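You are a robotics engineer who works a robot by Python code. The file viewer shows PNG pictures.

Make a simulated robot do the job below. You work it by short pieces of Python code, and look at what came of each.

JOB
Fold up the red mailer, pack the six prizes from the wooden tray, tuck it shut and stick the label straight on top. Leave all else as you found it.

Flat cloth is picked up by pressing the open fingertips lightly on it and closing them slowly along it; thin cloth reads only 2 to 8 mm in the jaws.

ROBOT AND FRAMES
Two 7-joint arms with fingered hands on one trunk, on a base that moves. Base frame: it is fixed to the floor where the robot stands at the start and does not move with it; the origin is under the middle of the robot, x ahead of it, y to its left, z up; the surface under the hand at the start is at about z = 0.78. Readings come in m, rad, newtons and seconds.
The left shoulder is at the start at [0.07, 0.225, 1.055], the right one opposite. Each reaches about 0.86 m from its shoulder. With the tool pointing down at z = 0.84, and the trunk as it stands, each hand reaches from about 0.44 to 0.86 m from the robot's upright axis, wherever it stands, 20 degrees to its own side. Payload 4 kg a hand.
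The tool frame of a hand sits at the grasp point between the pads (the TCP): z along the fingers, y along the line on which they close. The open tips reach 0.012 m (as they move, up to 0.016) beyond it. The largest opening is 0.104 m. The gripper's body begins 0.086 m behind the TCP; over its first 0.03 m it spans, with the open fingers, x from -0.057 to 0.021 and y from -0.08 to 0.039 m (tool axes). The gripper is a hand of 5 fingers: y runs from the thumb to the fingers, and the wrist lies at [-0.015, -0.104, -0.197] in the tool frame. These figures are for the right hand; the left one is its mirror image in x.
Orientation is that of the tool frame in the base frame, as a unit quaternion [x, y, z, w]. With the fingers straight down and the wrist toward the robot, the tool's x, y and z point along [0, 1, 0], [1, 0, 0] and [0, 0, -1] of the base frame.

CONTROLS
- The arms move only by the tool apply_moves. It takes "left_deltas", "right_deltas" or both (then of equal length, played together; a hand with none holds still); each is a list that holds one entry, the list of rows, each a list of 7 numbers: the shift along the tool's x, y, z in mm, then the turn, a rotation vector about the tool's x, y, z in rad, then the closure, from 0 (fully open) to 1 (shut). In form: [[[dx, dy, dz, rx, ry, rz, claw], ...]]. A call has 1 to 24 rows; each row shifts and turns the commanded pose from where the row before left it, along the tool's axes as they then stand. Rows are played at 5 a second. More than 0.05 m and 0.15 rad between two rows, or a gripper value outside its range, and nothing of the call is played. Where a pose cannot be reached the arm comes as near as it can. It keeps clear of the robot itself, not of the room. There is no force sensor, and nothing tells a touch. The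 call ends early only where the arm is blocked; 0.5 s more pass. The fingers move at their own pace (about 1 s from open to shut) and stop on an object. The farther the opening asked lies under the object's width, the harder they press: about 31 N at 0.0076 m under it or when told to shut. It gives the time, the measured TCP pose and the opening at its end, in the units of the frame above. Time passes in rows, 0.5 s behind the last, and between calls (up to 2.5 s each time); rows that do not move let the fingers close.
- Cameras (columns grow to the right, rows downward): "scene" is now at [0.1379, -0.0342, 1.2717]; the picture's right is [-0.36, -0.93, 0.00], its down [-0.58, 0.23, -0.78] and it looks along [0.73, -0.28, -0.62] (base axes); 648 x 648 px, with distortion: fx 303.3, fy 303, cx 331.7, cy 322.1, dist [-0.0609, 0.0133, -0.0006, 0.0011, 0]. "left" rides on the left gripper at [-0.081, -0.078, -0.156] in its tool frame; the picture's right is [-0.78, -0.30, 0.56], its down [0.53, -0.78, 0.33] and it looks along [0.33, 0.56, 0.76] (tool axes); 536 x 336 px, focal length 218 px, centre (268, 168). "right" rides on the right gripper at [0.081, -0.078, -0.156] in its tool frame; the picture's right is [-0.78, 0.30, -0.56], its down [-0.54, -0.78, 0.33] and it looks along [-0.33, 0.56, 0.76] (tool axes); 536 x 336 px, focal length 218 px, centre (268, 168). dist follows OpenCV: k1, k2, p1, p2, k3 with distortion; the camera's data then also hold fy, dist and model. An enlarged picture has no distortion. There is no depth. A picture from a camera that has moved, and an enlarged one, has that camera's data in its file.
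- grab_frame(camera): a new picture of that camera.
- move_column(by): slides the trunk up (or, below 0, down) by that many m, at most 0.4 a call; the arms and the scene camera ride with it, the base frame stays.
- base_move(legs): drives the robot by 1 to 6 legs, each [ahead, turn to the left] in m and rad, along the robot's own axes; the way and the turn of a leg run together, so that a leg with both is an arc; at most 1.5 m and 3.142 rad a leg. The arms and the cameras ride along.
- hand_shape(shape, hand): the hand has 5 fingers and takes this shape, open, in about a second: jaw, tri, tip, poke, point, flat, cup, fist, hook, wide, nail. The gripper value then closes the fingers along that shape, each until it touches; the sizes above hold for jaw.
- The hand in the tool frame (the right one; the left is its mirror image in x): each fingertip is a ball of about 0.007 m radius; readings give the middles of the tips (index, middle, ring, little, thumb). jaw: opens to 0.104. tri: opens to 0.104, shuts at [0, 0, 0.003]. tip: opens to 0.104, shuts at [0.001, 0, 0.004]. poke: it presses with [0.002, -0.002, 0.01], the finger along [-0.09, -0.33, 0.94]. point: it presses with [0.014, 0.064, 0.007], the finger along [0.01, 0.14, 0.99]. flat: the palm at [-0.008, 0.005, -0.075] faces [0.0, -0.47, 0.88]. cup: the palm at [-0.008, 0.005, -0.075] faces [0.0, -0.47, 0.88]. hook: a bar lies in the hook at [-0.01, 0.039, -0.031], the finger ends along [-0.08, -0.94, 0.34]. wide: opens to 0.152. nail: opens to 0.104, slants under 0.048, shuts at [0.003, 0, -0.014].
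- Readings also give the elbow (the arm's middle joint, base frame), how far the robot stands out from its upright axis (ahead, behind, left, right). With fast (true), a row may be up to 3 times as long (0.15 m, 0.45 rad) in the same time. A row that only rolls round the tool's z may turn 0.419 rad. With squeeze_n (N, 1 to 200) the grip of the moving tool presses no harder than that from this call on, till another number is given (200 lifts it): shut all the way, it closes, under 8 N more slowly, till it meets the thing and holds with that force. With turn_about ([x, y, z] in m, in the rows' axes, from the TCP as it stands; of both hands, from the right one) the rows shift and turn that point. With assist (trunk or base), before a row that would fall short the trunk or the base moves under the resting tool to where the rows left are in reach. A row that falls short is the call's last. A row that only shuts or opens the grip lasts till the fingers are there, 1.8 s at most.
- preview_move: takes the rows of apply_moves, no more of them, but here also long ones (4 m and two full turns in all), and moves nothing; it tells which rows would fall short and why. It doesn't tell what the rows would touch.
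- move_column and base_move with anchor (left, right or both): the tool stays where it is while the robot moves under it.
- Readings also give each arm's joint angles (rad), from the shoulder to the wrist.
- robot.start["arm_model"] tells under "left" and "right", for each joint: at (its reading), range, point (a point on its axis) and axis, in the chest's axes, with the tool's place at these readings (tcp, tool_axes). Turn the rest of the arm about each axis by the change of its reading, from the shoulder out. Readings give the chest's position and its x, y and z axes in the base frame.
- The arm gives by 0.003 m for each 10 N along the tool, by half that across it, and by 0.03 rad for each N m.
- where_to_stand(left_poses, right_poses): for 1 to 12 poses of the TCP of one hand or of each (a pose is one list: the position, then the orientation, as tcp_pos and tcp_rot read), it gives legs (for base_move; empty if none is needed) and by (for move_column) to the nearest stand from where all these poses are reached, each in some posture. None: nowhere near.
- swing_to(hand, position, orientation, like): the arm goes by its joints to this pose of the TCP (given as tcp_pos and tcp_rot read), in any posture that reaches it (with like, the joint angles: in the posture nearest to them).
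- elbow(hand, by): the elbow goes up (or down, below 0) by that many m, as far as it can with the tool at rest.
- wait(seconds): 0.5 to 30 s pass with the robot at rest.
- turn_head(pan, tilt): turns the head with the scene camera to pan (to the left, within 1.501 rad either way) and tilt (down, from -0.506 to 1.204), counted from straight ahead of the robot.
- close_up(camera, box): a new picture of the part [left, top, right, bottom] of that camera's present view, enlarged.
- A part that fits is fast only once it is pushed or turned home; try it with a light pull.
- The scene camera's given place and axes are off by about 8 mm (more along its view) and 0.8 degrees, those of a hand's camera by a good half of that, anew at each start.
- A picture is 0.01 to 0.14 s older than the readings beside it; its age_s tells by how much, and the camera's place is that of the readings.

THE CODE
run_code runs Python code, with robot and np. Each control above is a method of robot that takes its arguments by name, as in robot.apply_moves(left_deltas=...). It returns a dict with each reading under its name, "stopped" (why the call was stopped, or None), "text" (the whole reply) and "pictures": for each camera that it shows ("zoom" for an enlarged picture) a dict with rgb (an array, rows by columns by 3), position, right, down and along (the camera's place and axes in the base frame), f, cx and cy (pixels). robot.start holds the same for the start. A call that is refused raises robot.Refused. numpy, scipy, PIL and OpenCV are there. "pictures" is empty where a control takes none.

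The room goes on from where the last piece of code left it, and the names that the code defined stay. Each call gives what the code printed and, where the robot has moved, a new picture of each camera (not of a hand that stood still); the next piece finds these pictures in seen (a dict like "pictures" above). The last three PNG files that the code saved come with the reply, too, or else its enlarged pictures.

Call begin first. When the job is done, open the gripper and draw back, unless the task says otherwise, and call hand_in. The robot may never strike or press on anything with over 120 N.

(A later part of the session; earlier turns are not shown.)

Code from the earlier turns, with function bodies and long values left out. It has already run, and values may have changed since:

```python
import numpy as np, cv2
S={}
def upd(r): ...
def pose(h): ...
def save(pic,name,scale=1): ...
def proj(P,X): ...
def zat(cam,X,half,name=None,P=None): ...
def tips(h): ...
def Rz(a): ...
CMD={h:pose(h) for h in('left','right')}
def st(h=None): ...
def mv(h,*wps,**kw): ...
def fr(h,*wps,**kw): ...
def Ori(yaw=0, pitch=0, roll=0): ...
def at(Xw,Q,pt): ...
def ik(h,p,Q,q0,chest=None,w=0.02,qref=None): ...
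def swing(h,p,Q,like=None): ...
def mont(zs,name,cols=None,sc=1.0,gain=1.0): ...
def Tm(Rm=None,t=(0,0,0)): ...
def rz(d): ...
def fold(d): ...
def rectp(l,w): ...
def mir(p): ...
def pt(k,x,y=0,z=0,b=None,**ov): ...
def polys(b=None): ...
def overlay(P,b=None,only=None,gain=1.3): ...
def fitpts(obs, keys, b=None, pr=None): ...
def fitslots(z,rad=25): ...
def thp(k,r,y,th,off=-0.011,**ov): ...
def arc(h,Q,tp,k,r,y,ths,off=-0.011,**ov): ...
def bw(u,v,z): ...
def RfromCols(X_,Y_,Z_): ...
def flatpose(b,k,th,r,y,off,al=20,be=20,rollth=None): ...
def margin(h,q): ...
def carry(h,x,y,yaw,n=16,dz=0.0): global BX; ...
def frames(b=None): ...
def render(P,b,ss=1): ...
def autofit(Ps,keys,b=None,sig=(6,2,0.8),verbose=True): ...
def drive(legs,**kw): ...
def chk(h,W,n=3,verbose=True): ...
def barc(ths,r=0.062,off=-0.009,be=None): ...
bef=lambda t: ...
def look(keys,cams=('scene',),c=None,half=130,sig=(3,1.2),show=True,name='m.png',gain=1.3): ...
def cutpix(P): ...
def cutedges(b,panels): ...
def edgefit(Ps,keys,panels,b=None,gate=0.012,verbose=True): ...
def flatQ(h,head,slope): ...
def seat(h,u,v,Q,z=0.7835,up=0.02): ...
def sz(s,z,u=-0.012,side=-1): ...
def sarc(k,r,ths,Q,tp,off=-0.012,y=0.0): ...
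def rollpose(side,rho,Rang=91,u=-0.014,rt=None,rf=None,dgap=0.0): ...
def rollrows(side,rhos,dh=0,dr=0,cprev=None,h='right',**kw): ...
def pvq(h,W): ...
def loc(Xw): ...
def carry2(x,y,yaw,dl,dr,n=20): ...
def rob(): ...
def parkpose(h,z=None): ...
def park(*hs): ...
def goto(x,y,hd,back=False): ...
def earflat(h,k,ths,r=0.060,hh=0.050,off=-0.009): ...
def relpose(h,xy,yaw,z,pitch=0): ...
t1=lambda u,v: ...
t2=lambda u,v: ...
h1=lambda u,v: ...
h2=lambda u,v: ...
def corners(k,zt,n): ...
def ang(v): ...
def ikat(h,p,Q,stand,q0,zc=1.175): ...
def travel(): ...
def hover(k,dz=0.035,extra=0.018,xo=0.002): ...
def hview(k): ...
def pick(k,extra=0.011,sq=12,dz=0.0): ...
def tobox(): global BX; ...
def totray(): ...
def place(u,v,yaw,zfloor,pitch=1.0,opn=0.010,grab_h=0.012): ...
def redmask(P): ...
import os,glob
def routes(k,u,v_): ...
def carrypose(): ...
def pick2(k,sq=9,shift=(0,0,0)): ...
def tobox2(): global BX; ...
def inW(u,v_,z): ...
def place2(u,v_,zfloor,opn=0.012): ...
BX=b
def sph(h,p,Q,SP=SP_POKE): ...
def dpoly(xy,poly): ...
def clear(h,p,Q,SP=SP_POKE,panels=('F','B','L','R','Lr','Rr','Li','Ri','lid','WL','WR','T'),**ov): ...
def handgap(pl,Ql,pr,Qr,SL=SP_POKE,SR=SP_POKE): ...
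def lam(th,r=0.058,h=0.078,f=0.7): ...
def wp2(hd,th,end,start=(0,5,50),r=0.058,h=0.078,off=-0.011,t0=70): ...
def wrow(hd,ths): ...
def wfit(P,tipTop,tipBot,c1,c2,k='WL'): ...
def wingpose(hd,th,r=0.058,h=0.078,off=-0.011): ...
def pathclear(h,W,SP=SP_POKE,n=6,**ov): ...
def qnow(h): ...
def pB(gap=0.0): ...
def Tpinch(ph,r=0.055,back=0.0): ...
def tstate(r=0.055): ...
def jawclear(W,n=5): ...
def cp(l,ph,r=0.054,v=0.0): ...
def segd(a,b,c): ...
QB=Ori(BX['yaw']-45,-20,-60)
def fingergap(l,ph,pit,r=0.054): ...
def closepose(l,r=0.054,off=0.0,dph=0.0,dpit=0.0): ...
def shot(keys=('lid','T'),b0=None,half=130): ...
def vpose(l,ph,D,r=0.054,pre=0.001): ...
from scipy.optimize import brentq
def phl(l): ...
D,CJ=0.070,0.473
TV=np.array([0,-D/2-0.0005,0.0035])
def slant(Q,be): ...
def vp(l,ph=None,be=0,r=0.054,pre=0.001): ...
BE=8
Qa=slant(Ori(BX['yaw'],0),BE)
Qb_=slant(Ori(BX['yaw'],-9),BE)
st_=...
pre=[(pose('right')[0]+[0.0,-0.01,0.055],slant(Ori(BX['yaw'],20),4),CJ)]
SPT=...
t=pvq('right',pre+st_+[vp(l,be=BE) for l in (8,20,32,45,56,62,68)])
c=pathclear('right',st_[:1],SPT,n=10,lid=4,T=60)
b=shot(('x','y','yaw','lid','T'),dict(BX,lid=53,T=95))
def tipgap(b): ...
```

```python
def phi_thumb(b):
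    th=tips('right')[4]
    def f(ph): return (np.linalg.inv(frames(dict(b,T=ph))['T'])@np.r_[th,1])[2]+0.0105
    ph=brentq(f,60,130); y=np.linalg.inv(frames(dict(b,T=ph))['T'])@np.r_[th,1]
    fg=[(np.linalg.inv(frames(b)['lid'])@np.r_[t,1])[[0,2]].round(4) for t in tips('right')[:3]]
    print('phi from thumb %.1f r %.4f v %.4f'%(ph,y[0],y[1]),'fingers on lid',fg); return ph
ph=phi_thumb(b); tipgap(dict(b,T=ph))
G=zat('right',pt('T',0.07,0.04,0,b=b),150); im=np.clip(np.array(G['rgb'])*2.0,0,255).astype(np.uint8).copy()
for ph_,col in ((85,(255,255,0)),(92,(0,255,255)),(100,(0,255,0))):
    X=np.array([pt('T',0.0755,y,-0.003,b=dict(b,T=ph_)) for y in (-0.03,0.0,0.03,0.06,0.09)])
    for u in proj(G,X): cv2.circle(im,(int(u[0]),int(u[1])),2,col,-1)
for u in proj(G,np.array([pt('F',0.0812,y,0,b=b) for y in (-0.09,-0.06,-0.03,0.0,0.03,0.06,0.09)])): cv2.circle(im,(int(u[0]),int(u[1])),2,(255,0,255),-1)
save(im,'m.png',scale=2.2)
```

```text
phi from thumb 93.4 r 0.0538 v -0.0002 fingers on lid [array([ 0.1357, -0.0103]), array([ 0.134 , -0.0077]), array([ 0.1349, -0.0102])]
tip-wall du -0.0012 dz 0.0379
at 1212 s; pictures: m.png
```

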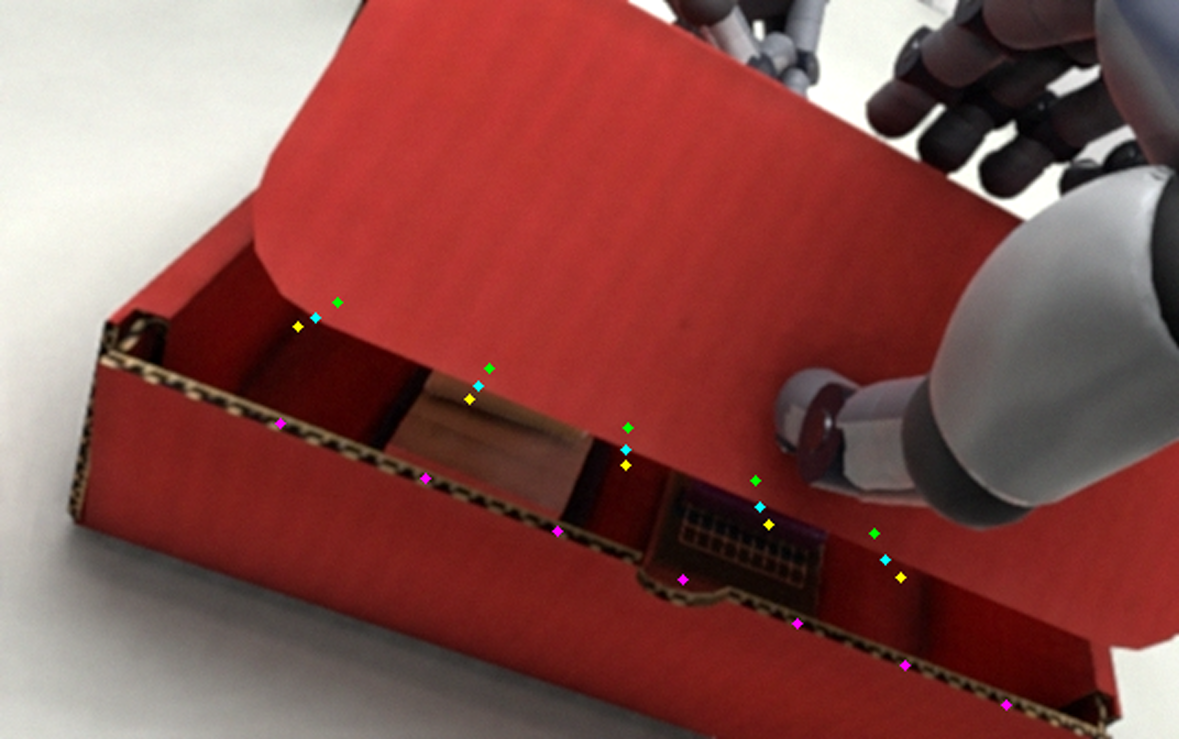

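```python
BX.update({k:b[k] for k in ('y','yaw')})
U=Rz(np.radians(BX['yaw'])).apply([1,0,0])
def vq(l,du,ph=None,dz=0.0):
    p,Q=vp(l,ph,be=BE); return p+U*du+[0,0,dz],Q
mv('right',vq(53,0.002)+(None,1),vq(55,0.004)+(None,1),vq(57,0.005)+(None,1),vq(59,0.005)+(None,1),(None,None,None,2))
def tipview(b,ph):
    G=zat('right',pt('T',0.07,0.04,0,b=dict(b,T=ph)),150); im=np.clip(np.array(G['rgb'])*2.0,0,255).astype(np.uint8).copy()
    for ph_,col in ((ph-7,(255,255,0)),(ph,(0,255,255)),(ph+7,(0,255,0))):
        X=np.array([pt('T',0.0755,y,-0.003,b=dict(b,T=ph_)) for y in (-0.06,-0.03,0.0,0.03,0.06,0.09)])
        for u in proj(G,X): cv2.circle(im,(int(u[0]),int(u[1])),2,col,-1)
    for u in proj(G,np.array([pt('F',0.0812,y,0,b=b) for y in (-0.09,-0.06,-0.03,0.0,0.03,0.06,0.09)])): cv2.circle(im,(int(u[0]),int(u[1])),2,(255,0,255),-1)
    save(im,'t.png',scale=2.2)
b=shot(('x','y','yaw','lid'),dict(BX,lid=60,T=100)); ph=phi_thumb(b); tipgap(dict(b,T=ph)); tipview(b,ph); print(loc(tips('left'))[0])
```

```text
right [ 0.5277 -0.0857  0.9255] err mm [-2.7  1.2  0.4] rot 0.001 gap 0.0548 q [ 1.28 -0.03 -1.87  1.96 -0.07 -1.54  1.84]
{'x': 0.577, 'y': -0.0912, 'yaw': -6.2, 'lid': 59.0} cost 386
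phi from thumb 105.3 r 0.0515 v 0.0007 fingers on lid [array([ 0.1289, -0.0119]), array([ 0.1271, -0.0094]), array([ 0.1279, -0.012 ])]
tip-wall du 0.0100 dz 0.0140
[ 0.09449746 -0.00100527  0.06543396]
at 1214 s; pictures: scene, right, m.png, t.png
```

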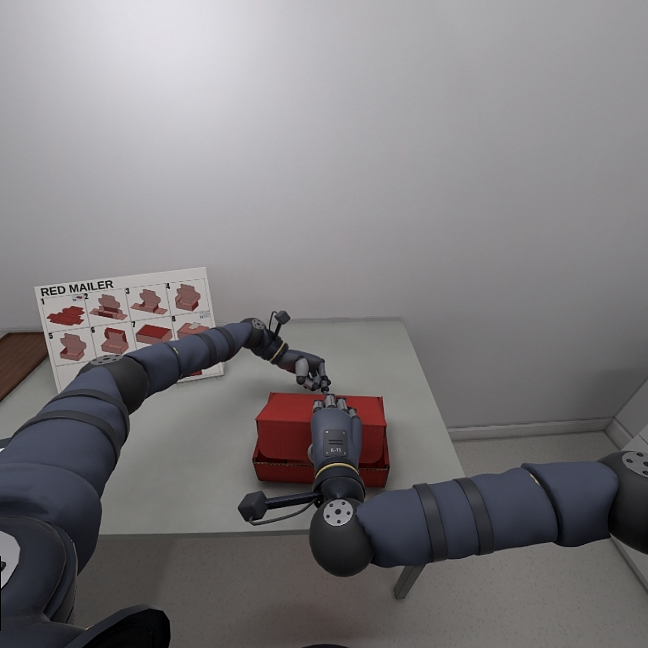

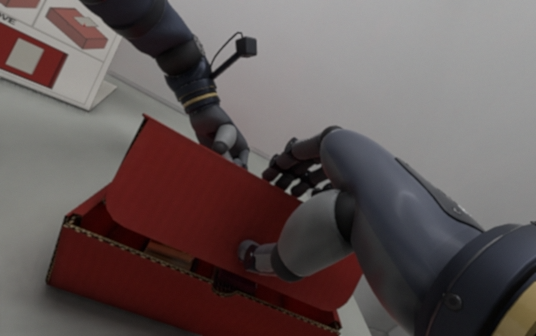

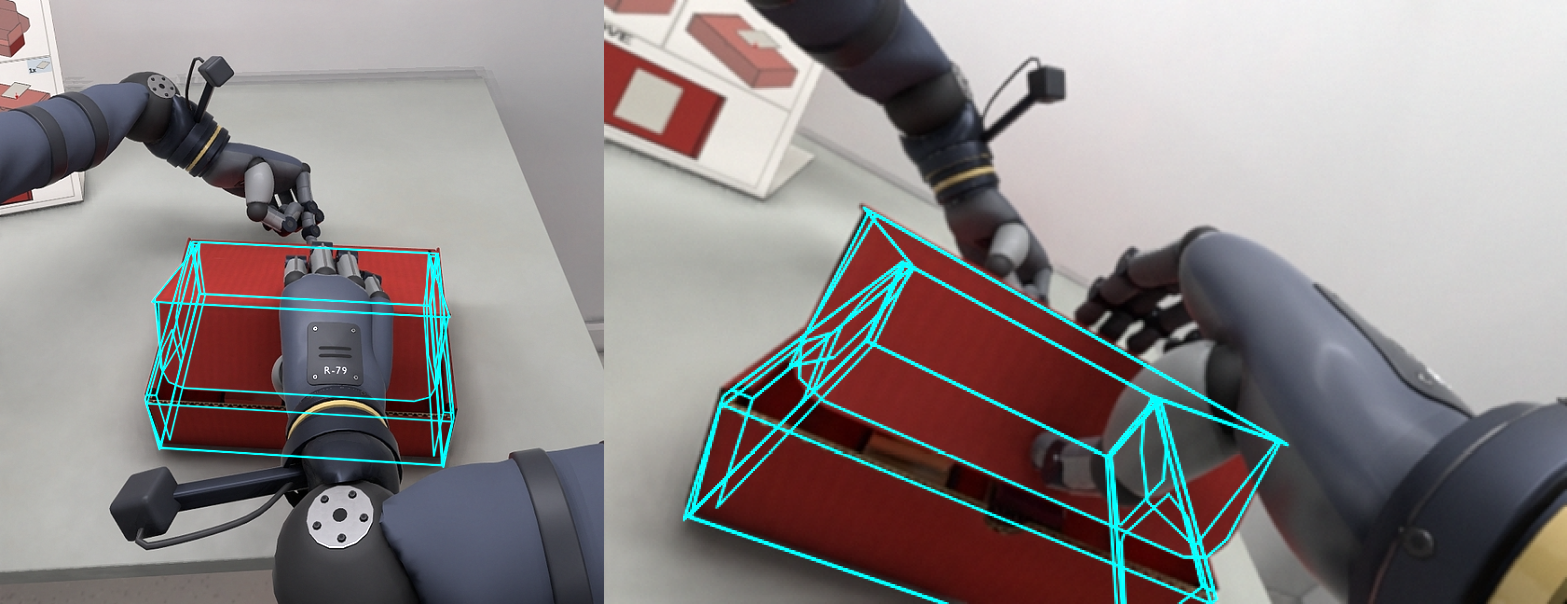

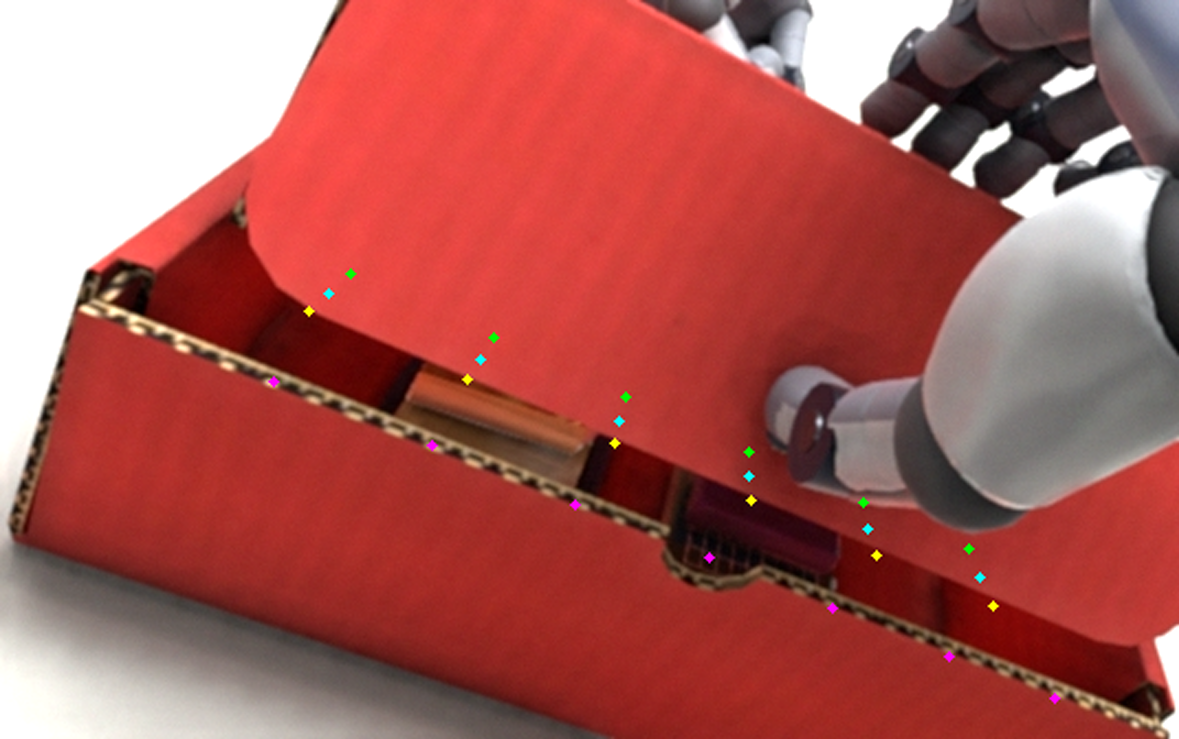

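```python
mv('right',vq(60.5,0.006)+(None,1),vq(62,0.006)+(None,1),vq(63.5,0.006)+(None,1),vq(65,0.006)+(None,1),(None,None,None,2))
b=shot(('x','y','yaw','lid'),dict(BX,lid=65,T=100)); ph=phi_thumb(b); tipgap(dict(b,T=ph-4)); tipview(b,ph-4); print(loc(tips('left'))[0],loc(tips('right'))[4])
```

```text
right [ 0.522  -0.0853  0.91  ] err mm [-3.8  1.1 -0.6] rot 0.004 gap 0.0562 q [ 1.18 -0.01 -1.91  1.94 -0.28 -1.56  1.83]
{'x': 0.5784, 'y': -0.091, 'yaw': -6.0, 'lid': 64.8} cost 672
phi from thumb 104.2 r 0.0545 v -0.0002 fingers on lid [array([ 0.1297, -0.0096]), array([ 0.1278, -0.0071]), array([ 0.1286, -0.0095])]
tip-wall du 0.0029 dz -0.0002
[ 0.09634224 -0.00036337  0.06658502] [-0.078673    0.00045988  0.10153602]
at 1215 s; pictures: scene, right, m.png, t.png
```

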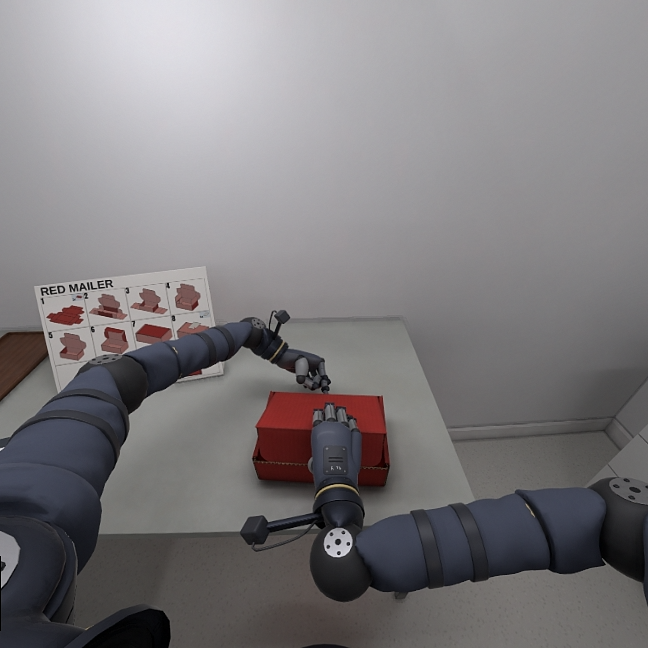

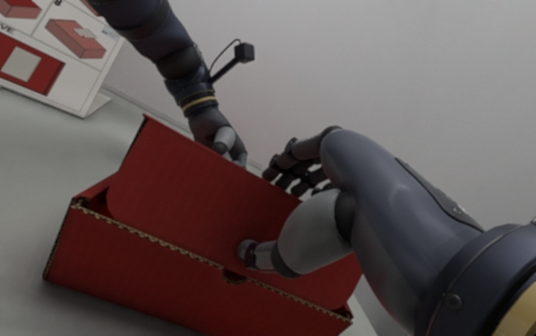

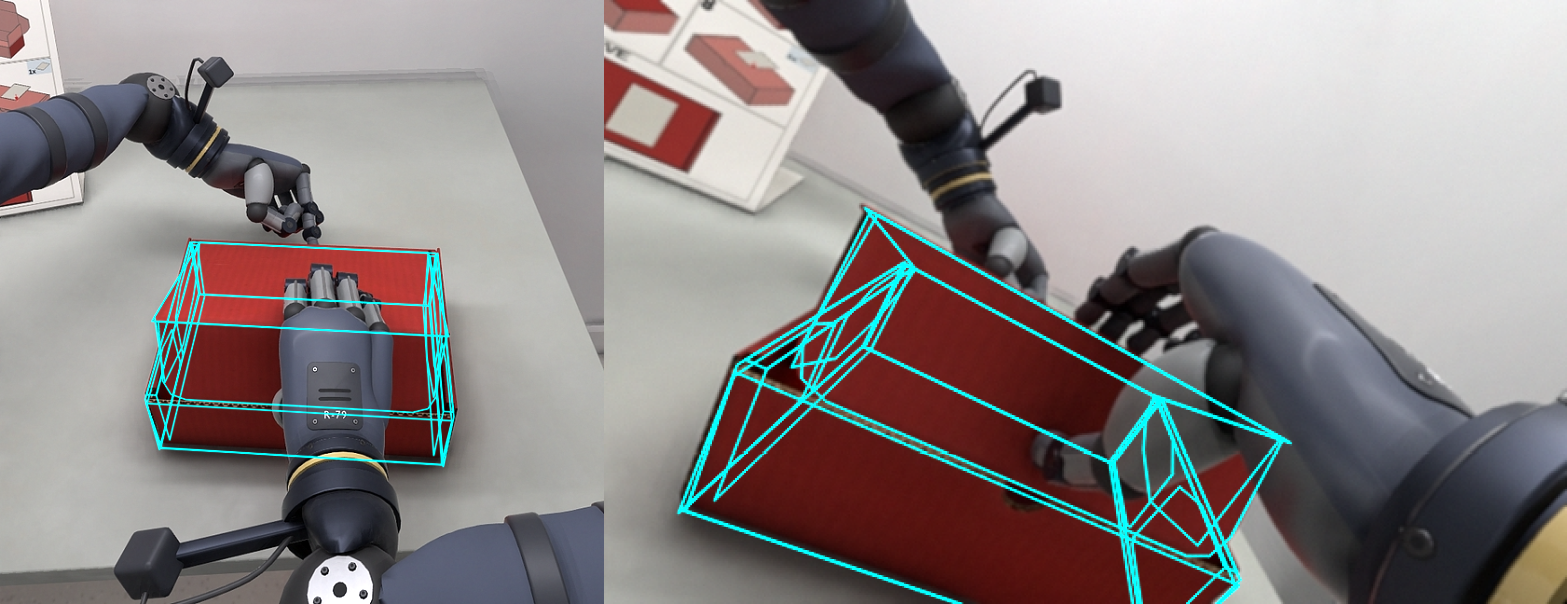

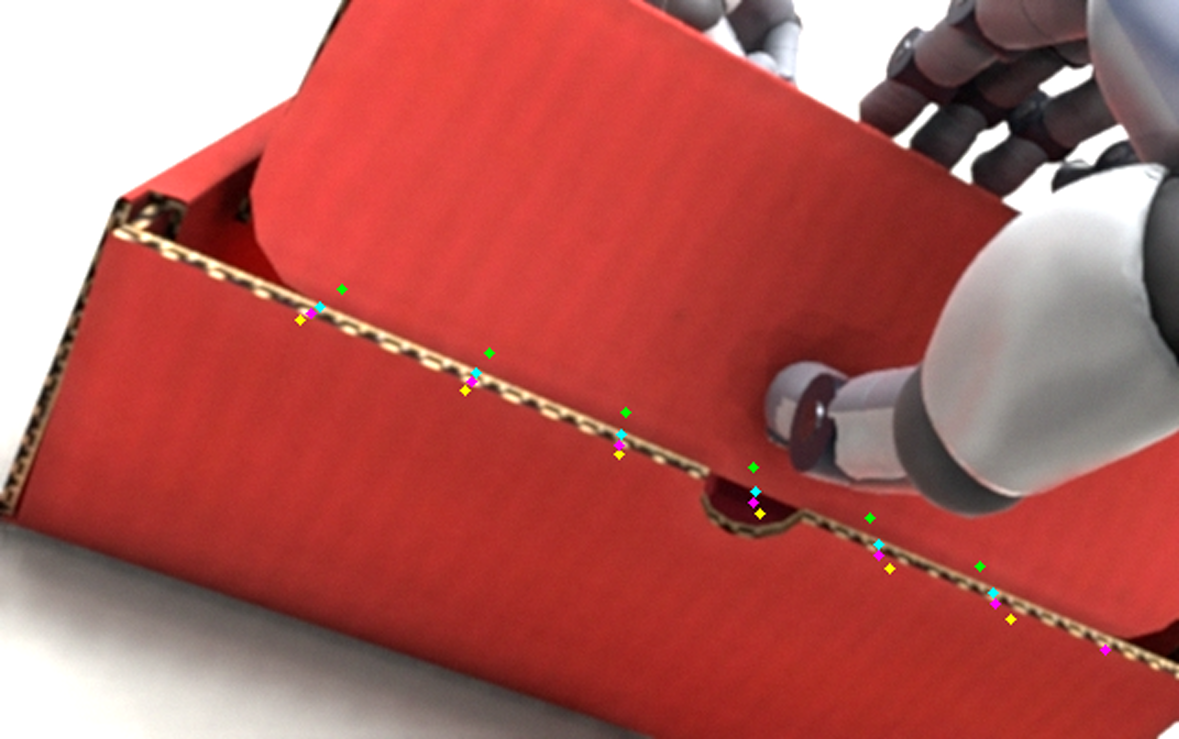

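```python
mv('right',vq(65.3,0.0075)+(None,1),(None,None,None,1),vq(66.5,0.0075)+(None,1),vq(68,0.007)+(None,1),vq(69.3,0.0065)+(None,1),(None,None,None,2))
b=shot(('x','y','yaw','lid'),dict(BX,lid=69,T=100)); ph=phi_thumb(b); tipgap(dict(b,T=ph-4)); tipview(b,ph-4); print(loc(tips('left'))[0],loc(tips('right'))[4]); os.remove('m.png')
```

```text
right [ 0.52   -0.0854  0.8999] err mm [-3.2  0.8 -0.1] rot 0.002 gap 0.0565 q [ 1.15 -0.02 -1.97  1.91 -0.4  -1.58  1.87]
{'x': 0.5771, 'y': -0.0911, 'yaw': -6.1, 'lid': 69.0} cost 588
phi from thumb 106.6 r 0.0534 v -0.0004 fingers on lid [array([ 0.1277, -0.0108]), array([ 0.1259, -0.0084]), array([ 0.1267, -0.0109])]
tip-wall du 0.0065 dz -0.0132
[ 0.09620434 -0.0021846   0.06593002] [-7.86729217e-02  6.50538907e-05  8.97134855e-02]
at 1217 s; pictures: scene, right, t.png
```

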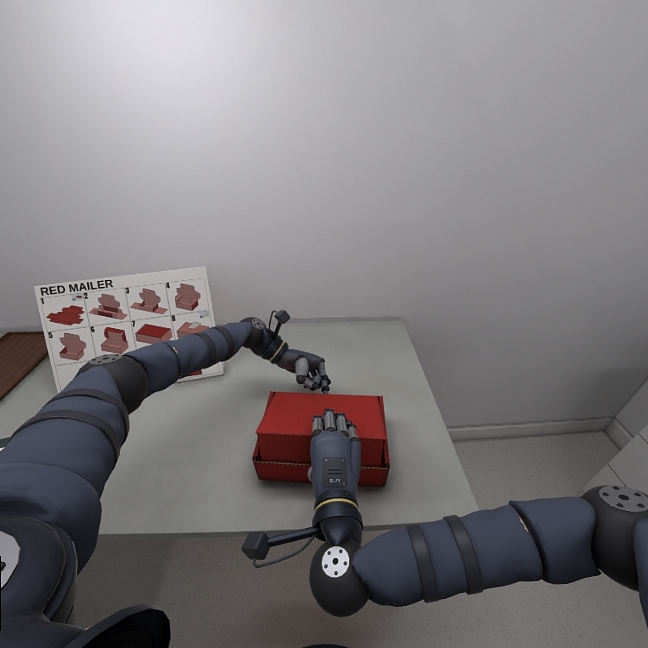

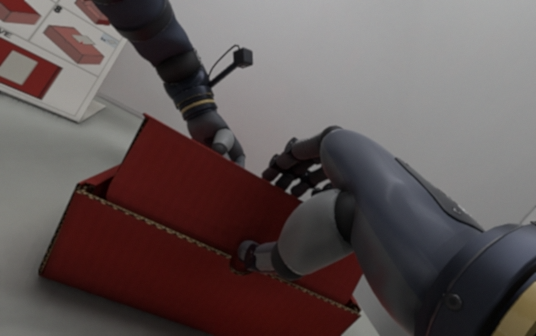

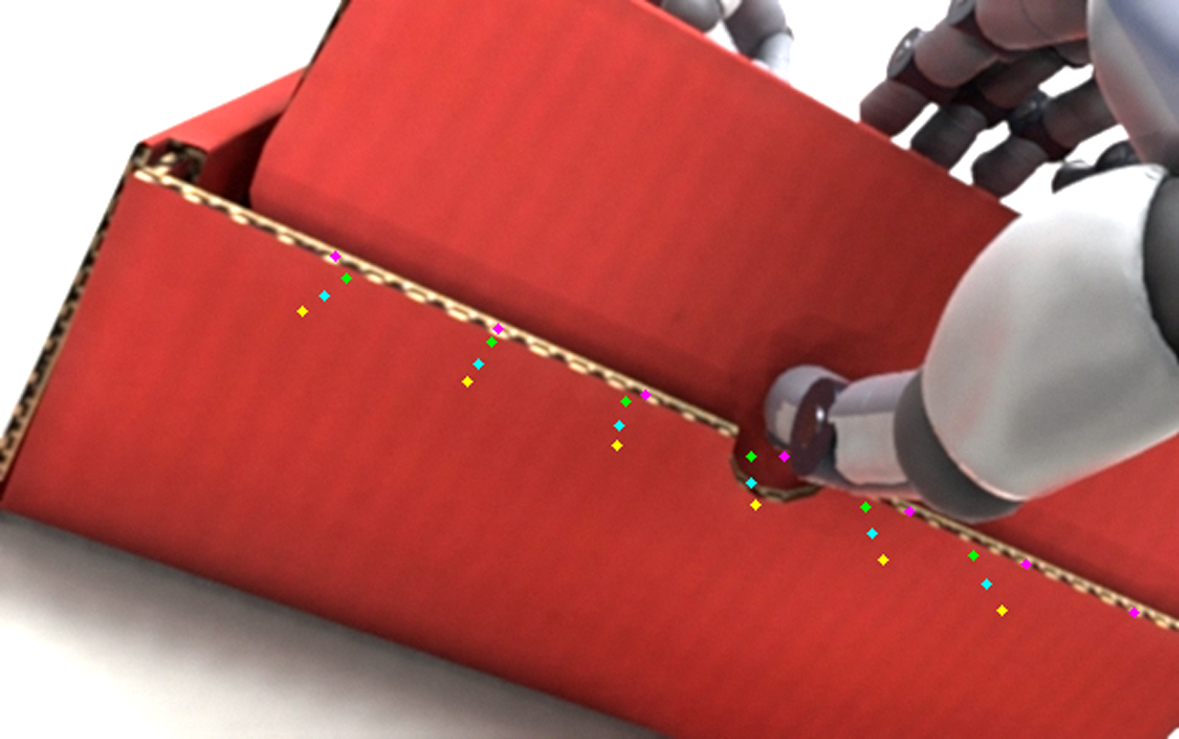

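```python
Fp=tips('right')[1]; Qn=CMD['right'][1]
def fpose(l,pit,c,a=0.130,pre=0.002,du=0.003):
    Dd=0.119-0.104*c; Q=slant(Ori(BX['yaw'],pit),BE*(pit-10)/35); 
    X=pt('lid',a,0,-0.0105+pre,lid=l)+U*du
    return at(X,Q,[0.0,Dd/2,0.004]),Q,c
print(np.round(fpose(69.3,44,CJ,a=0.128,pre=0.0)[0]-CMD['right'][0],4))
W=[fpose(69.5,38,0.44,pre=0.0)+(2,),fpose(70,30,0.38,pre=0.001)+(2,),fpose(70.5,20,0.30,pre=0.001)+(3,),fpose(71,12,0.22)+(3,)]
W2=[fpose(l,12,0.22)+(1,) for l in np.arange(73,88,2.0)]
t=pvq('right',[w[:3] for w in W+W2+[fpose(92,12,0.22)]]); print(t); assert 'every' in t
mv('right',*W); mv('right',*W2,(None,None,None,2))
print(S['right_fingertips'],loc(tips('right'))[:3].round(4))
b=shot(('x','y','yaw','lid'),dict(BX,lid=87,T=92))
```

```text
[-0.0024  0.0002  0.0008]
every row is in reach
right [ 0.4951 -0.0825  0.9088] err mm [-1.6  0.6 -2.7] rot 0.007 gap 0.083 q [ 1.1  -0.08 -1.56  1.91  0.26 -1.71  1.44]
right [ 0.4836 -0.0809  0.876 ] err mm [-3.1  1.2 -0.6] rot 0.007 gap 0.0804 q [ 1.04 -0.06 -1.63  1.9   0.19 -1.68  1.47]
[[0.0057, 0.0481, 0.0036], [-0.0111, 0.0464, 0.004], [-0.0282, 0.0483, 0.0005], [-0.0433, 0.0489, -0.0145], [-0.001, -0.0494, 0.0028]] [[-0.0457  0.0066  0.0999]
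 [-0.0473 -0.0102  0.099 ]
 [-0.0461 -0.0273  0.1027]]
{'x': 0.5817, 'y': -0.0911, 'yaw': -5.5, 'lid': 86.8} cost 877
at 1221 s; pictures: scene, right, m.png
```

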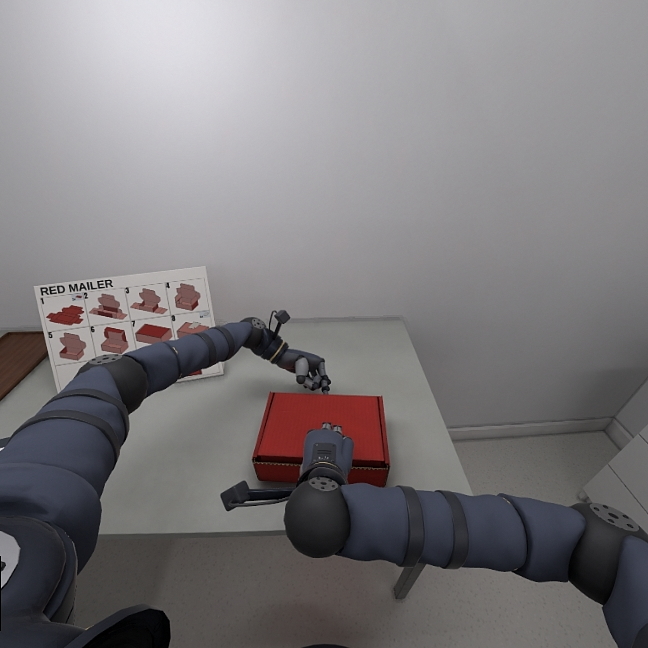

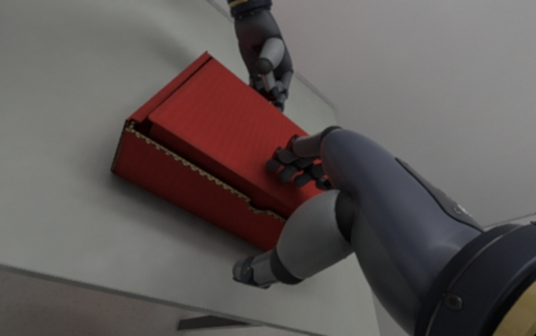

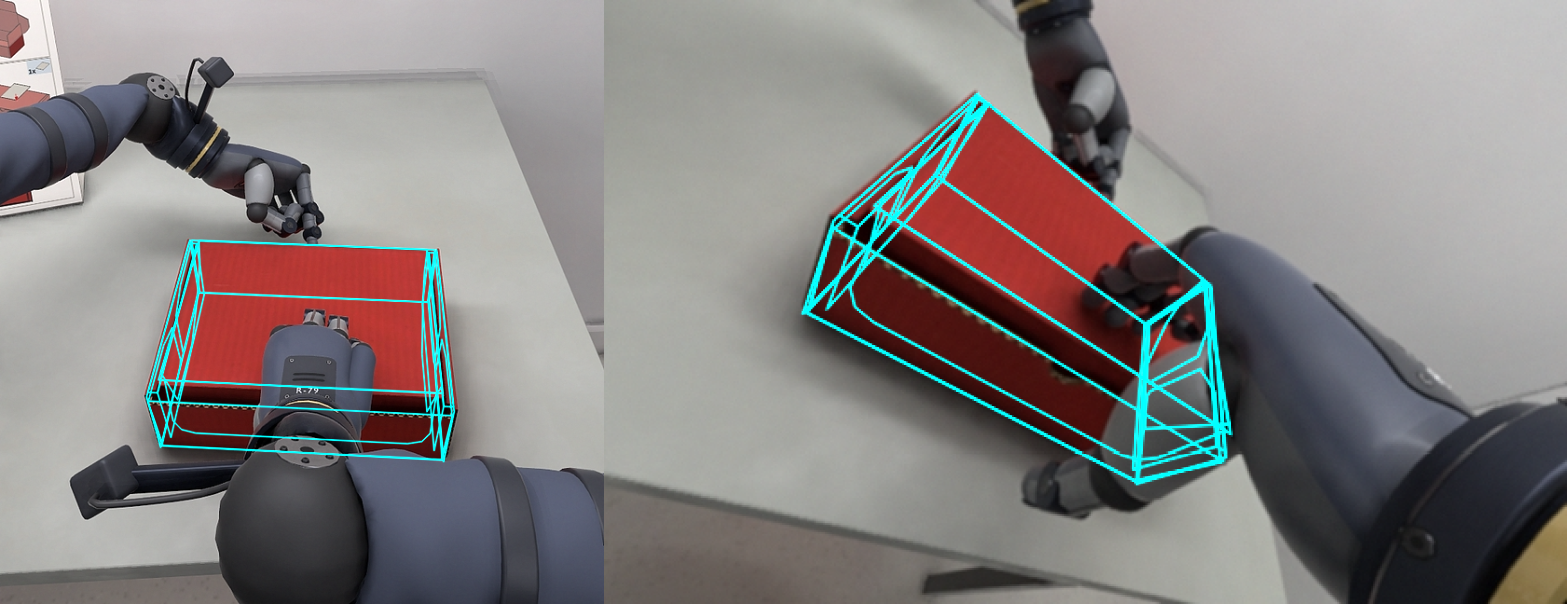

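```python
e0=pose('right')[0][2]-CMD['right'][0][2]
for l in (88.5,90,91.5,92.5,93.5,94.5,95.5):
    mv('right',fpose(l,12,0.22)+(1,),(None,None,None,2),quiet=True)
    e=pose('right')[0][2]-CMD['right'][0][2]; print(l,round(e*1000,1),loc(tips('right'))[:3,2].round(4),np.array(S['right_fingertips'])[:3,1])
    if e-e0>0.0035: break
zr=zat('right',bw(-0.06,0.05,0.86),120); z=zat('scene',bw(0,0,0.85),90); mont([z,zr],'m.png',sc=1.8,gain=1.6)
```

```text
88.5 -2.2 [0.0949 0.0944 0.0977] [0.0481 0.0469 0.0483]
90 -2.3 [0.0915 0.0907 0.0943] [0.0481 0.0487 0.0483]
91.5 -0.8 [0.0894 0.0884 0.0922] [0.0481 0.0466 0.0483]
92.5 -0.2 [0.0878 0.0883 0.0906] [0.0481 0.0488 0.0483]
93.5 -1.0 [0.0848 0.0853 0.0876] [0.0481 0.0488 0.0483]
94.5 0.8 [0.0845 0.085  0.0874] [0.0481 0.0488 0.0483]
95.5 3.2 [0.085  0.0852 0.0878] [0.0481 0.0478 0.0483]
at 1227 s; pictures: scene, right, m.png
```

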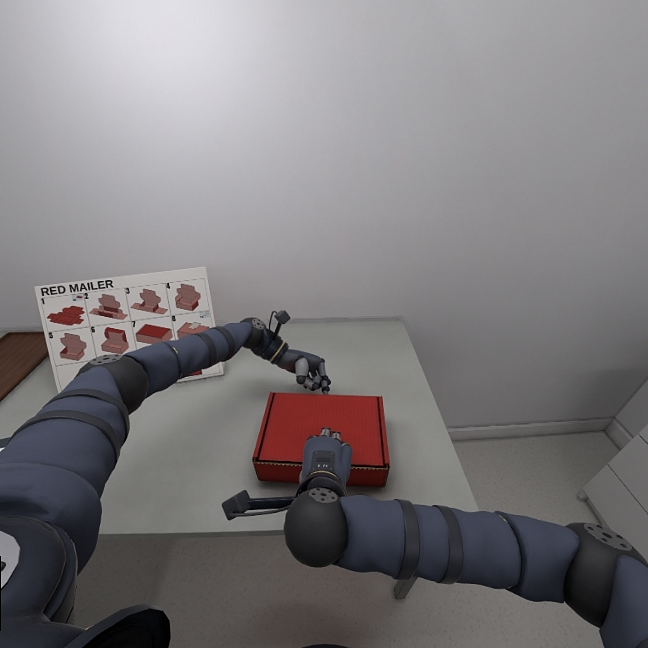

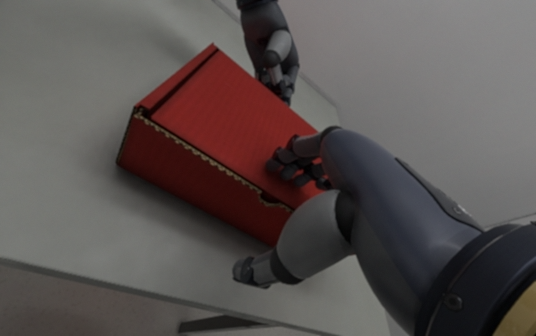

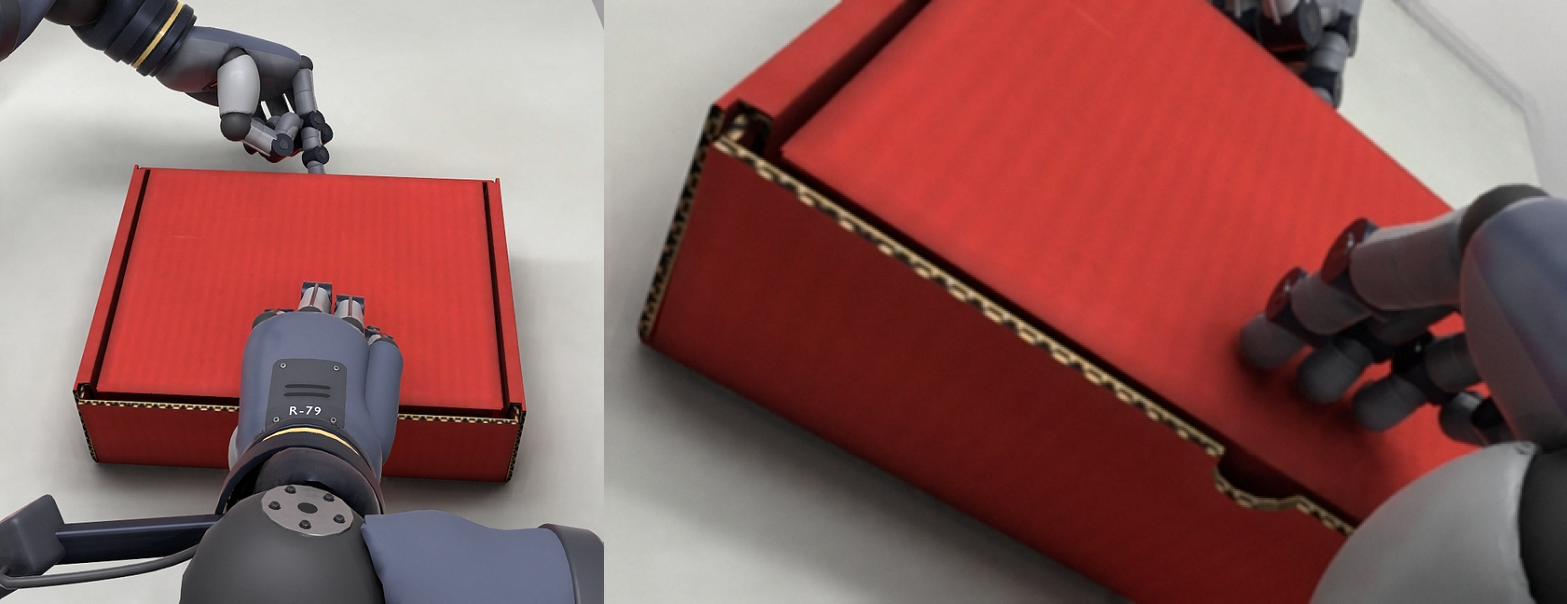

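```python
upd(robot.wait(seconds=4))
mv('right',*[fpose(l,12,0.22)+(1,) for l in (94.5,93.5,92.5,91.5,90.5,89.5,88.5,87,85,82,78)],(None,None,None,3),quiet=True)
z0=zat('right',bw(-0.07,0.08,0.86),90)
upd(robot.wait(seconds=4))
zr=zat('right',bw(-0.07,0.08,0.86),90); z=zat('scene',bw(0,0,0.85),90); mont([z,z0,zr],'m.png',sc=1.3,gain=1.6)
```

```text
at 1238 s; pictures: scene, right, m.png
```

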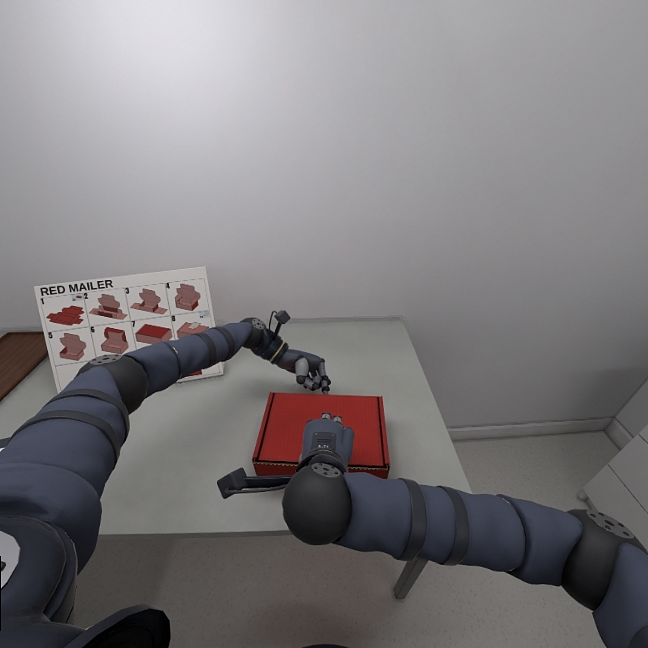

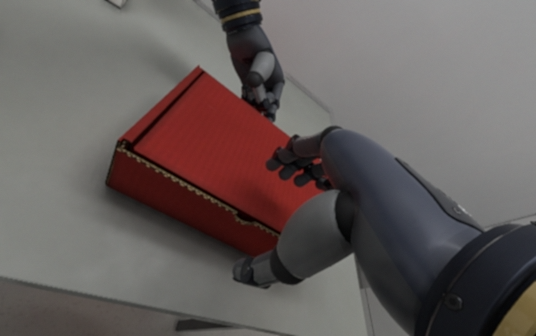

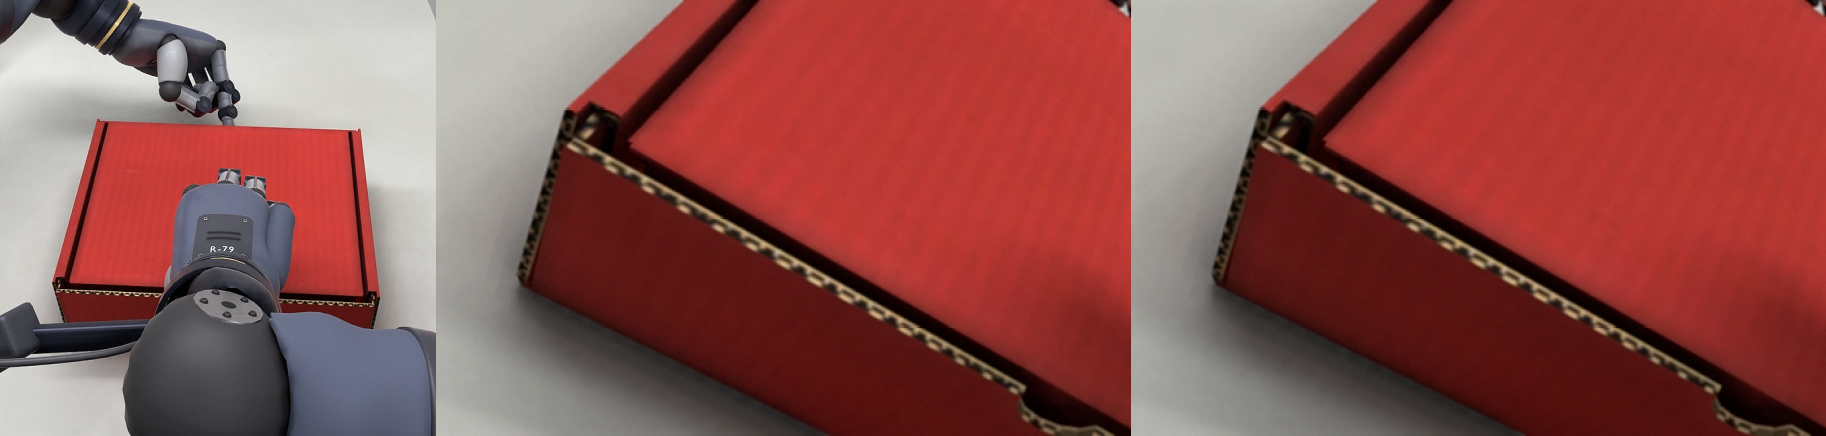

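```python
BX.update(lid=93,T=88)
mv('left',(CMD['left'][0]+[0.015,0,0],QB),step=0.005,quiet=True)
WL_=[(CMD['left'][0]+[0.0,0.10,0.05],QB),(bw(0.06,0.24,0.95),Ori(-40,-5,-35)),(bw(-0.02,0.30,0.96),Ori(-40,0,-10))]
t=pvq('left',WL_); c=pathclear('left',WL_); print(t,c); assert 'every' in t and c[0]>0.01
WR_=[(CMD['right'][0]+[0,-0.03,0.05],Ori(0,12)),([0.42,-0.36,0.96],Ori(0,5))]
t=pvq('right',WR_); print(t); assert 'every' in t
fr('left',*WL_); fr('right',*WR_)
b,Ps=look(['x','y','yaw'],('scene',),c=pt('base',0.0,0.0,0.05),half=95,sig=(2,1.0,),show=False); BX.update({k:b[k] for k in ('x','y','yaw')})
PC=Ps[0]; mont([PC,overlay(PC,BX,gain=1)],'m.png',gain=1.3)
```

```text
every row is in reach (np.float64(0.0319), 'B', 8)
every row is in reach
left [0.5858 0.2105 0.9605] err mm [-0.4  1.   0.5] rot 0.005 gap 0.0 q [ 1.04  2.02 -1.33  2.    2.13 -0.71 -0.46]
right [ 0.4166 -0.358   0.9598] err mm [-3.4  2.  -0.2] rot 0.003 gap 0.0811 q [ 1.1   0.88 -1.18  2.36  0.79 -1.35  0.95]
{'x': 0.58, 'y': -0.0915, 'yaw': -5.4} cost 959
at 1246 s; pictures: scene, right, left, m.png
```

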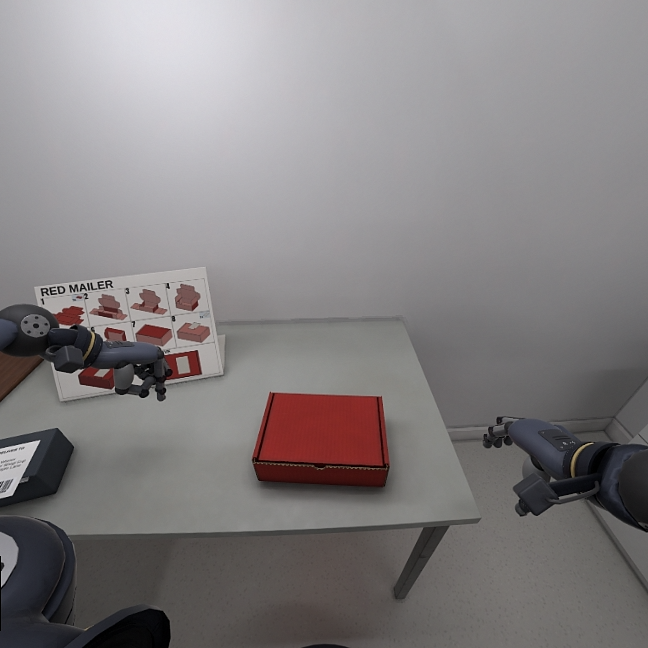

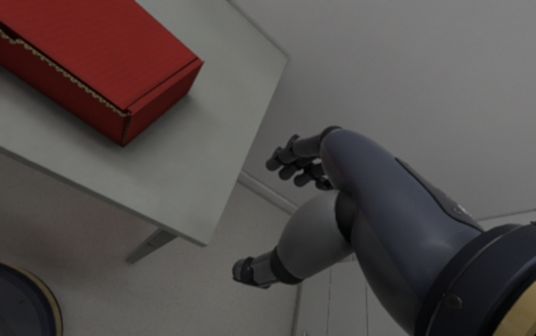

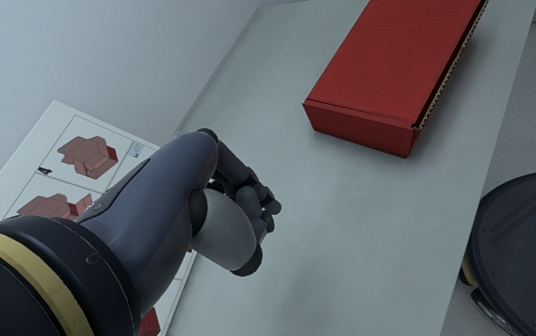

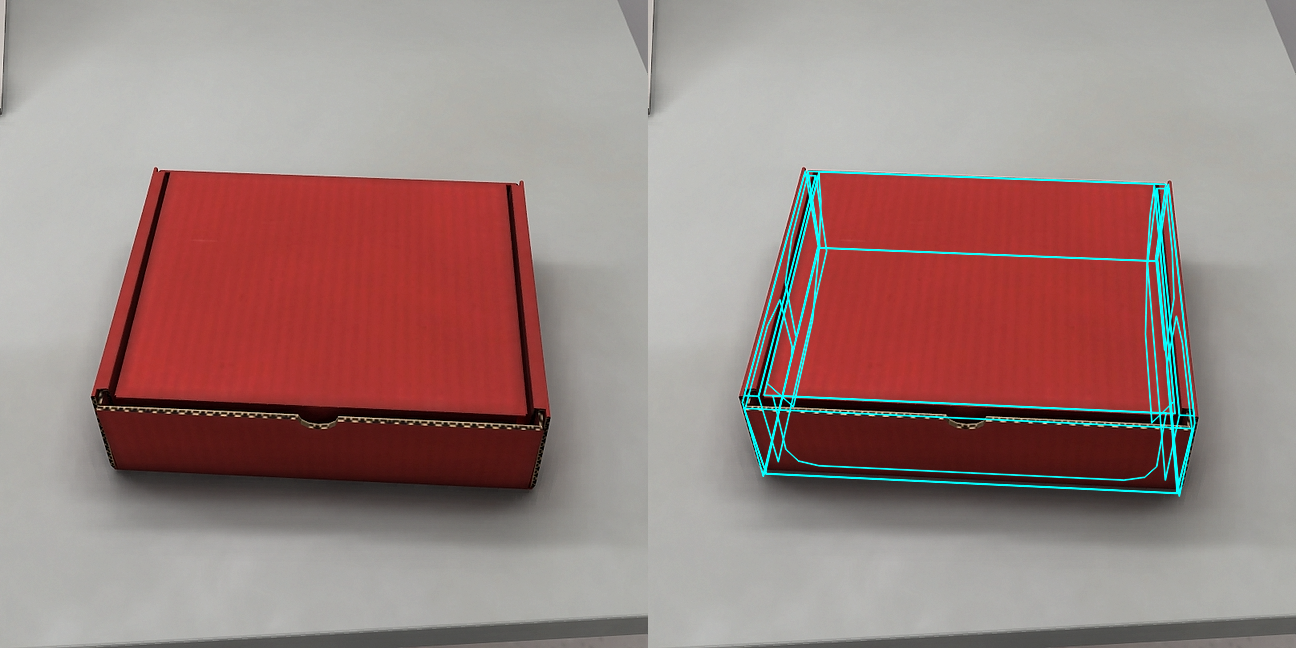

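```python
W=[relpose('left',(0.33,0.42),-25,0.98,0)]; t=pvq('left',W); print(t); assert 'every' in t
fr('left',*W,quiet=True)
W=[relpose('right',(0.35,-0.40),25,0.99,0)]; t=pvq('right',W); print(t); assert 'every' in t
fr('right',*W,quiet=True)
drive([[-0.06,0]]); print(rob())
goto(0.0,0.30,0)
upd(robot.turn_head(pan=0.35,tilt=0.85)); st()
LA=zat('scene',[0.53,0.52,0.84],55); save(LA,'m.png',scale=1.5)
```

```text
every row is in reach
every row is in reach
base [0.0086, -0.0422, -0.454] chest [0.008, -0.0437, 1.1771]
(np.float64(0.008), np.float64(-0.0437), np.float64(-0.45336174635821225))
[[0.0, 2.05], [0.34, 0.0], [0.0, -1.59]]
base [0.0106, 0.2949, -0.047] chest [0.0117, 0.2969, 1.1764]
left [0.3588 0.6992 0.9813] err mm [-0.2  0.5  0. ] rot 0.003 gap 0.0 q [ 1.03  2.11 -1.24  2.28  1.91 -0.67 -0.36]
right [ 0.339  -0.1197  0.9896] err mm [ 0.6  0.6 -0.1] rot 0.003 gap 0.0811 q [ 1.09  2.02 -1.21  2.3   1.79 -0.74 -0.19]
at 1263 s; pictures: scene, right, left, m.png
```

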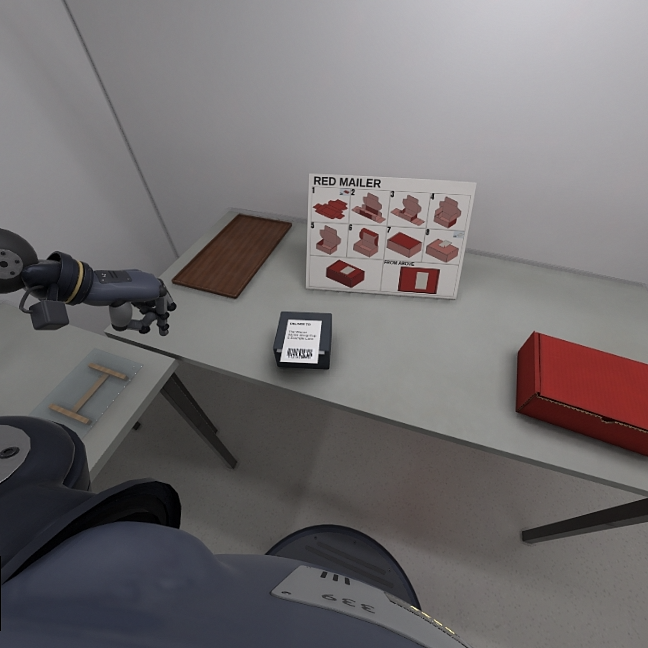

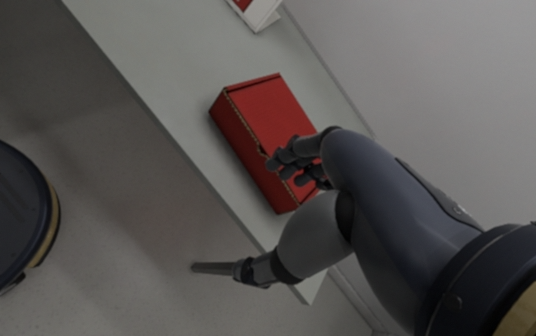

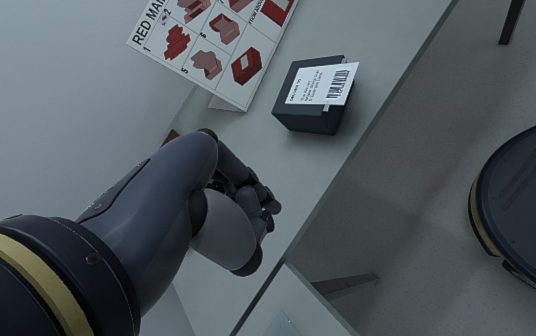

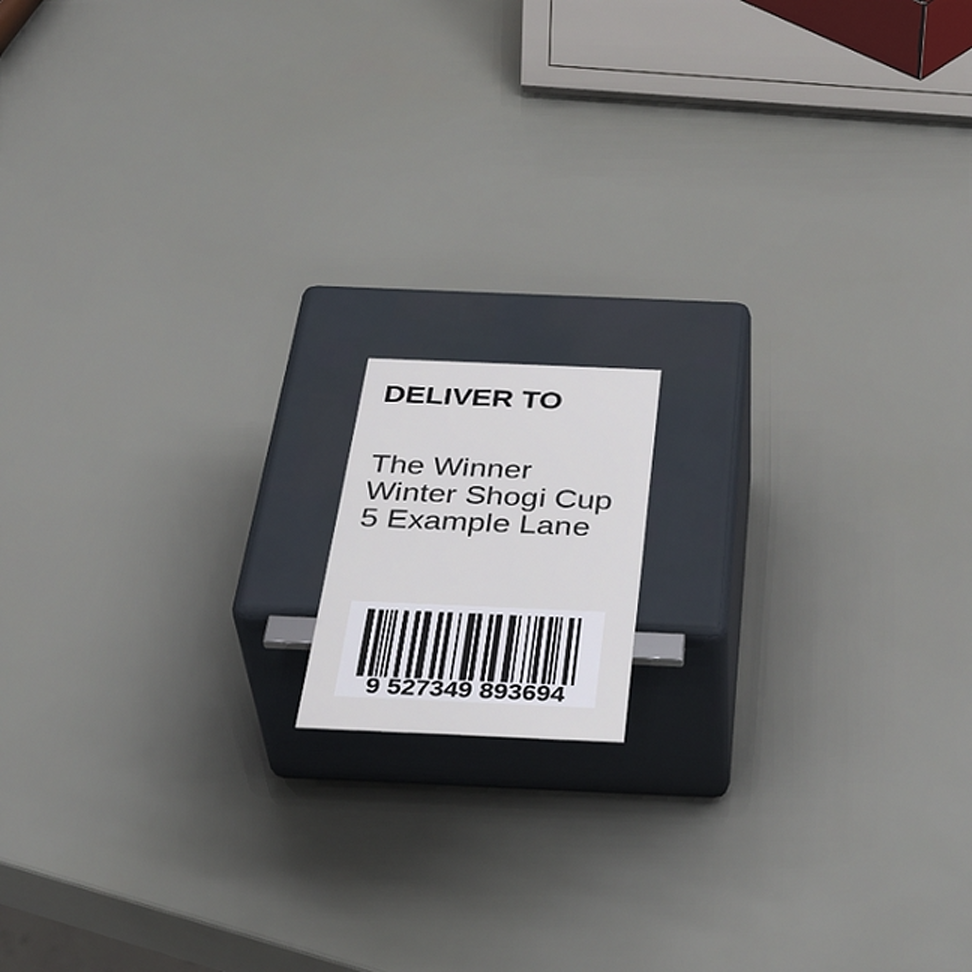

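```python
LB=zat('left',[0.53,0.52,0.84],68); save(np.clip(np.array(LB['rgb'])*1.3,0,255),'m.png',scale=2.5)
```

```text
at 1263 s; pictures: m.png
```

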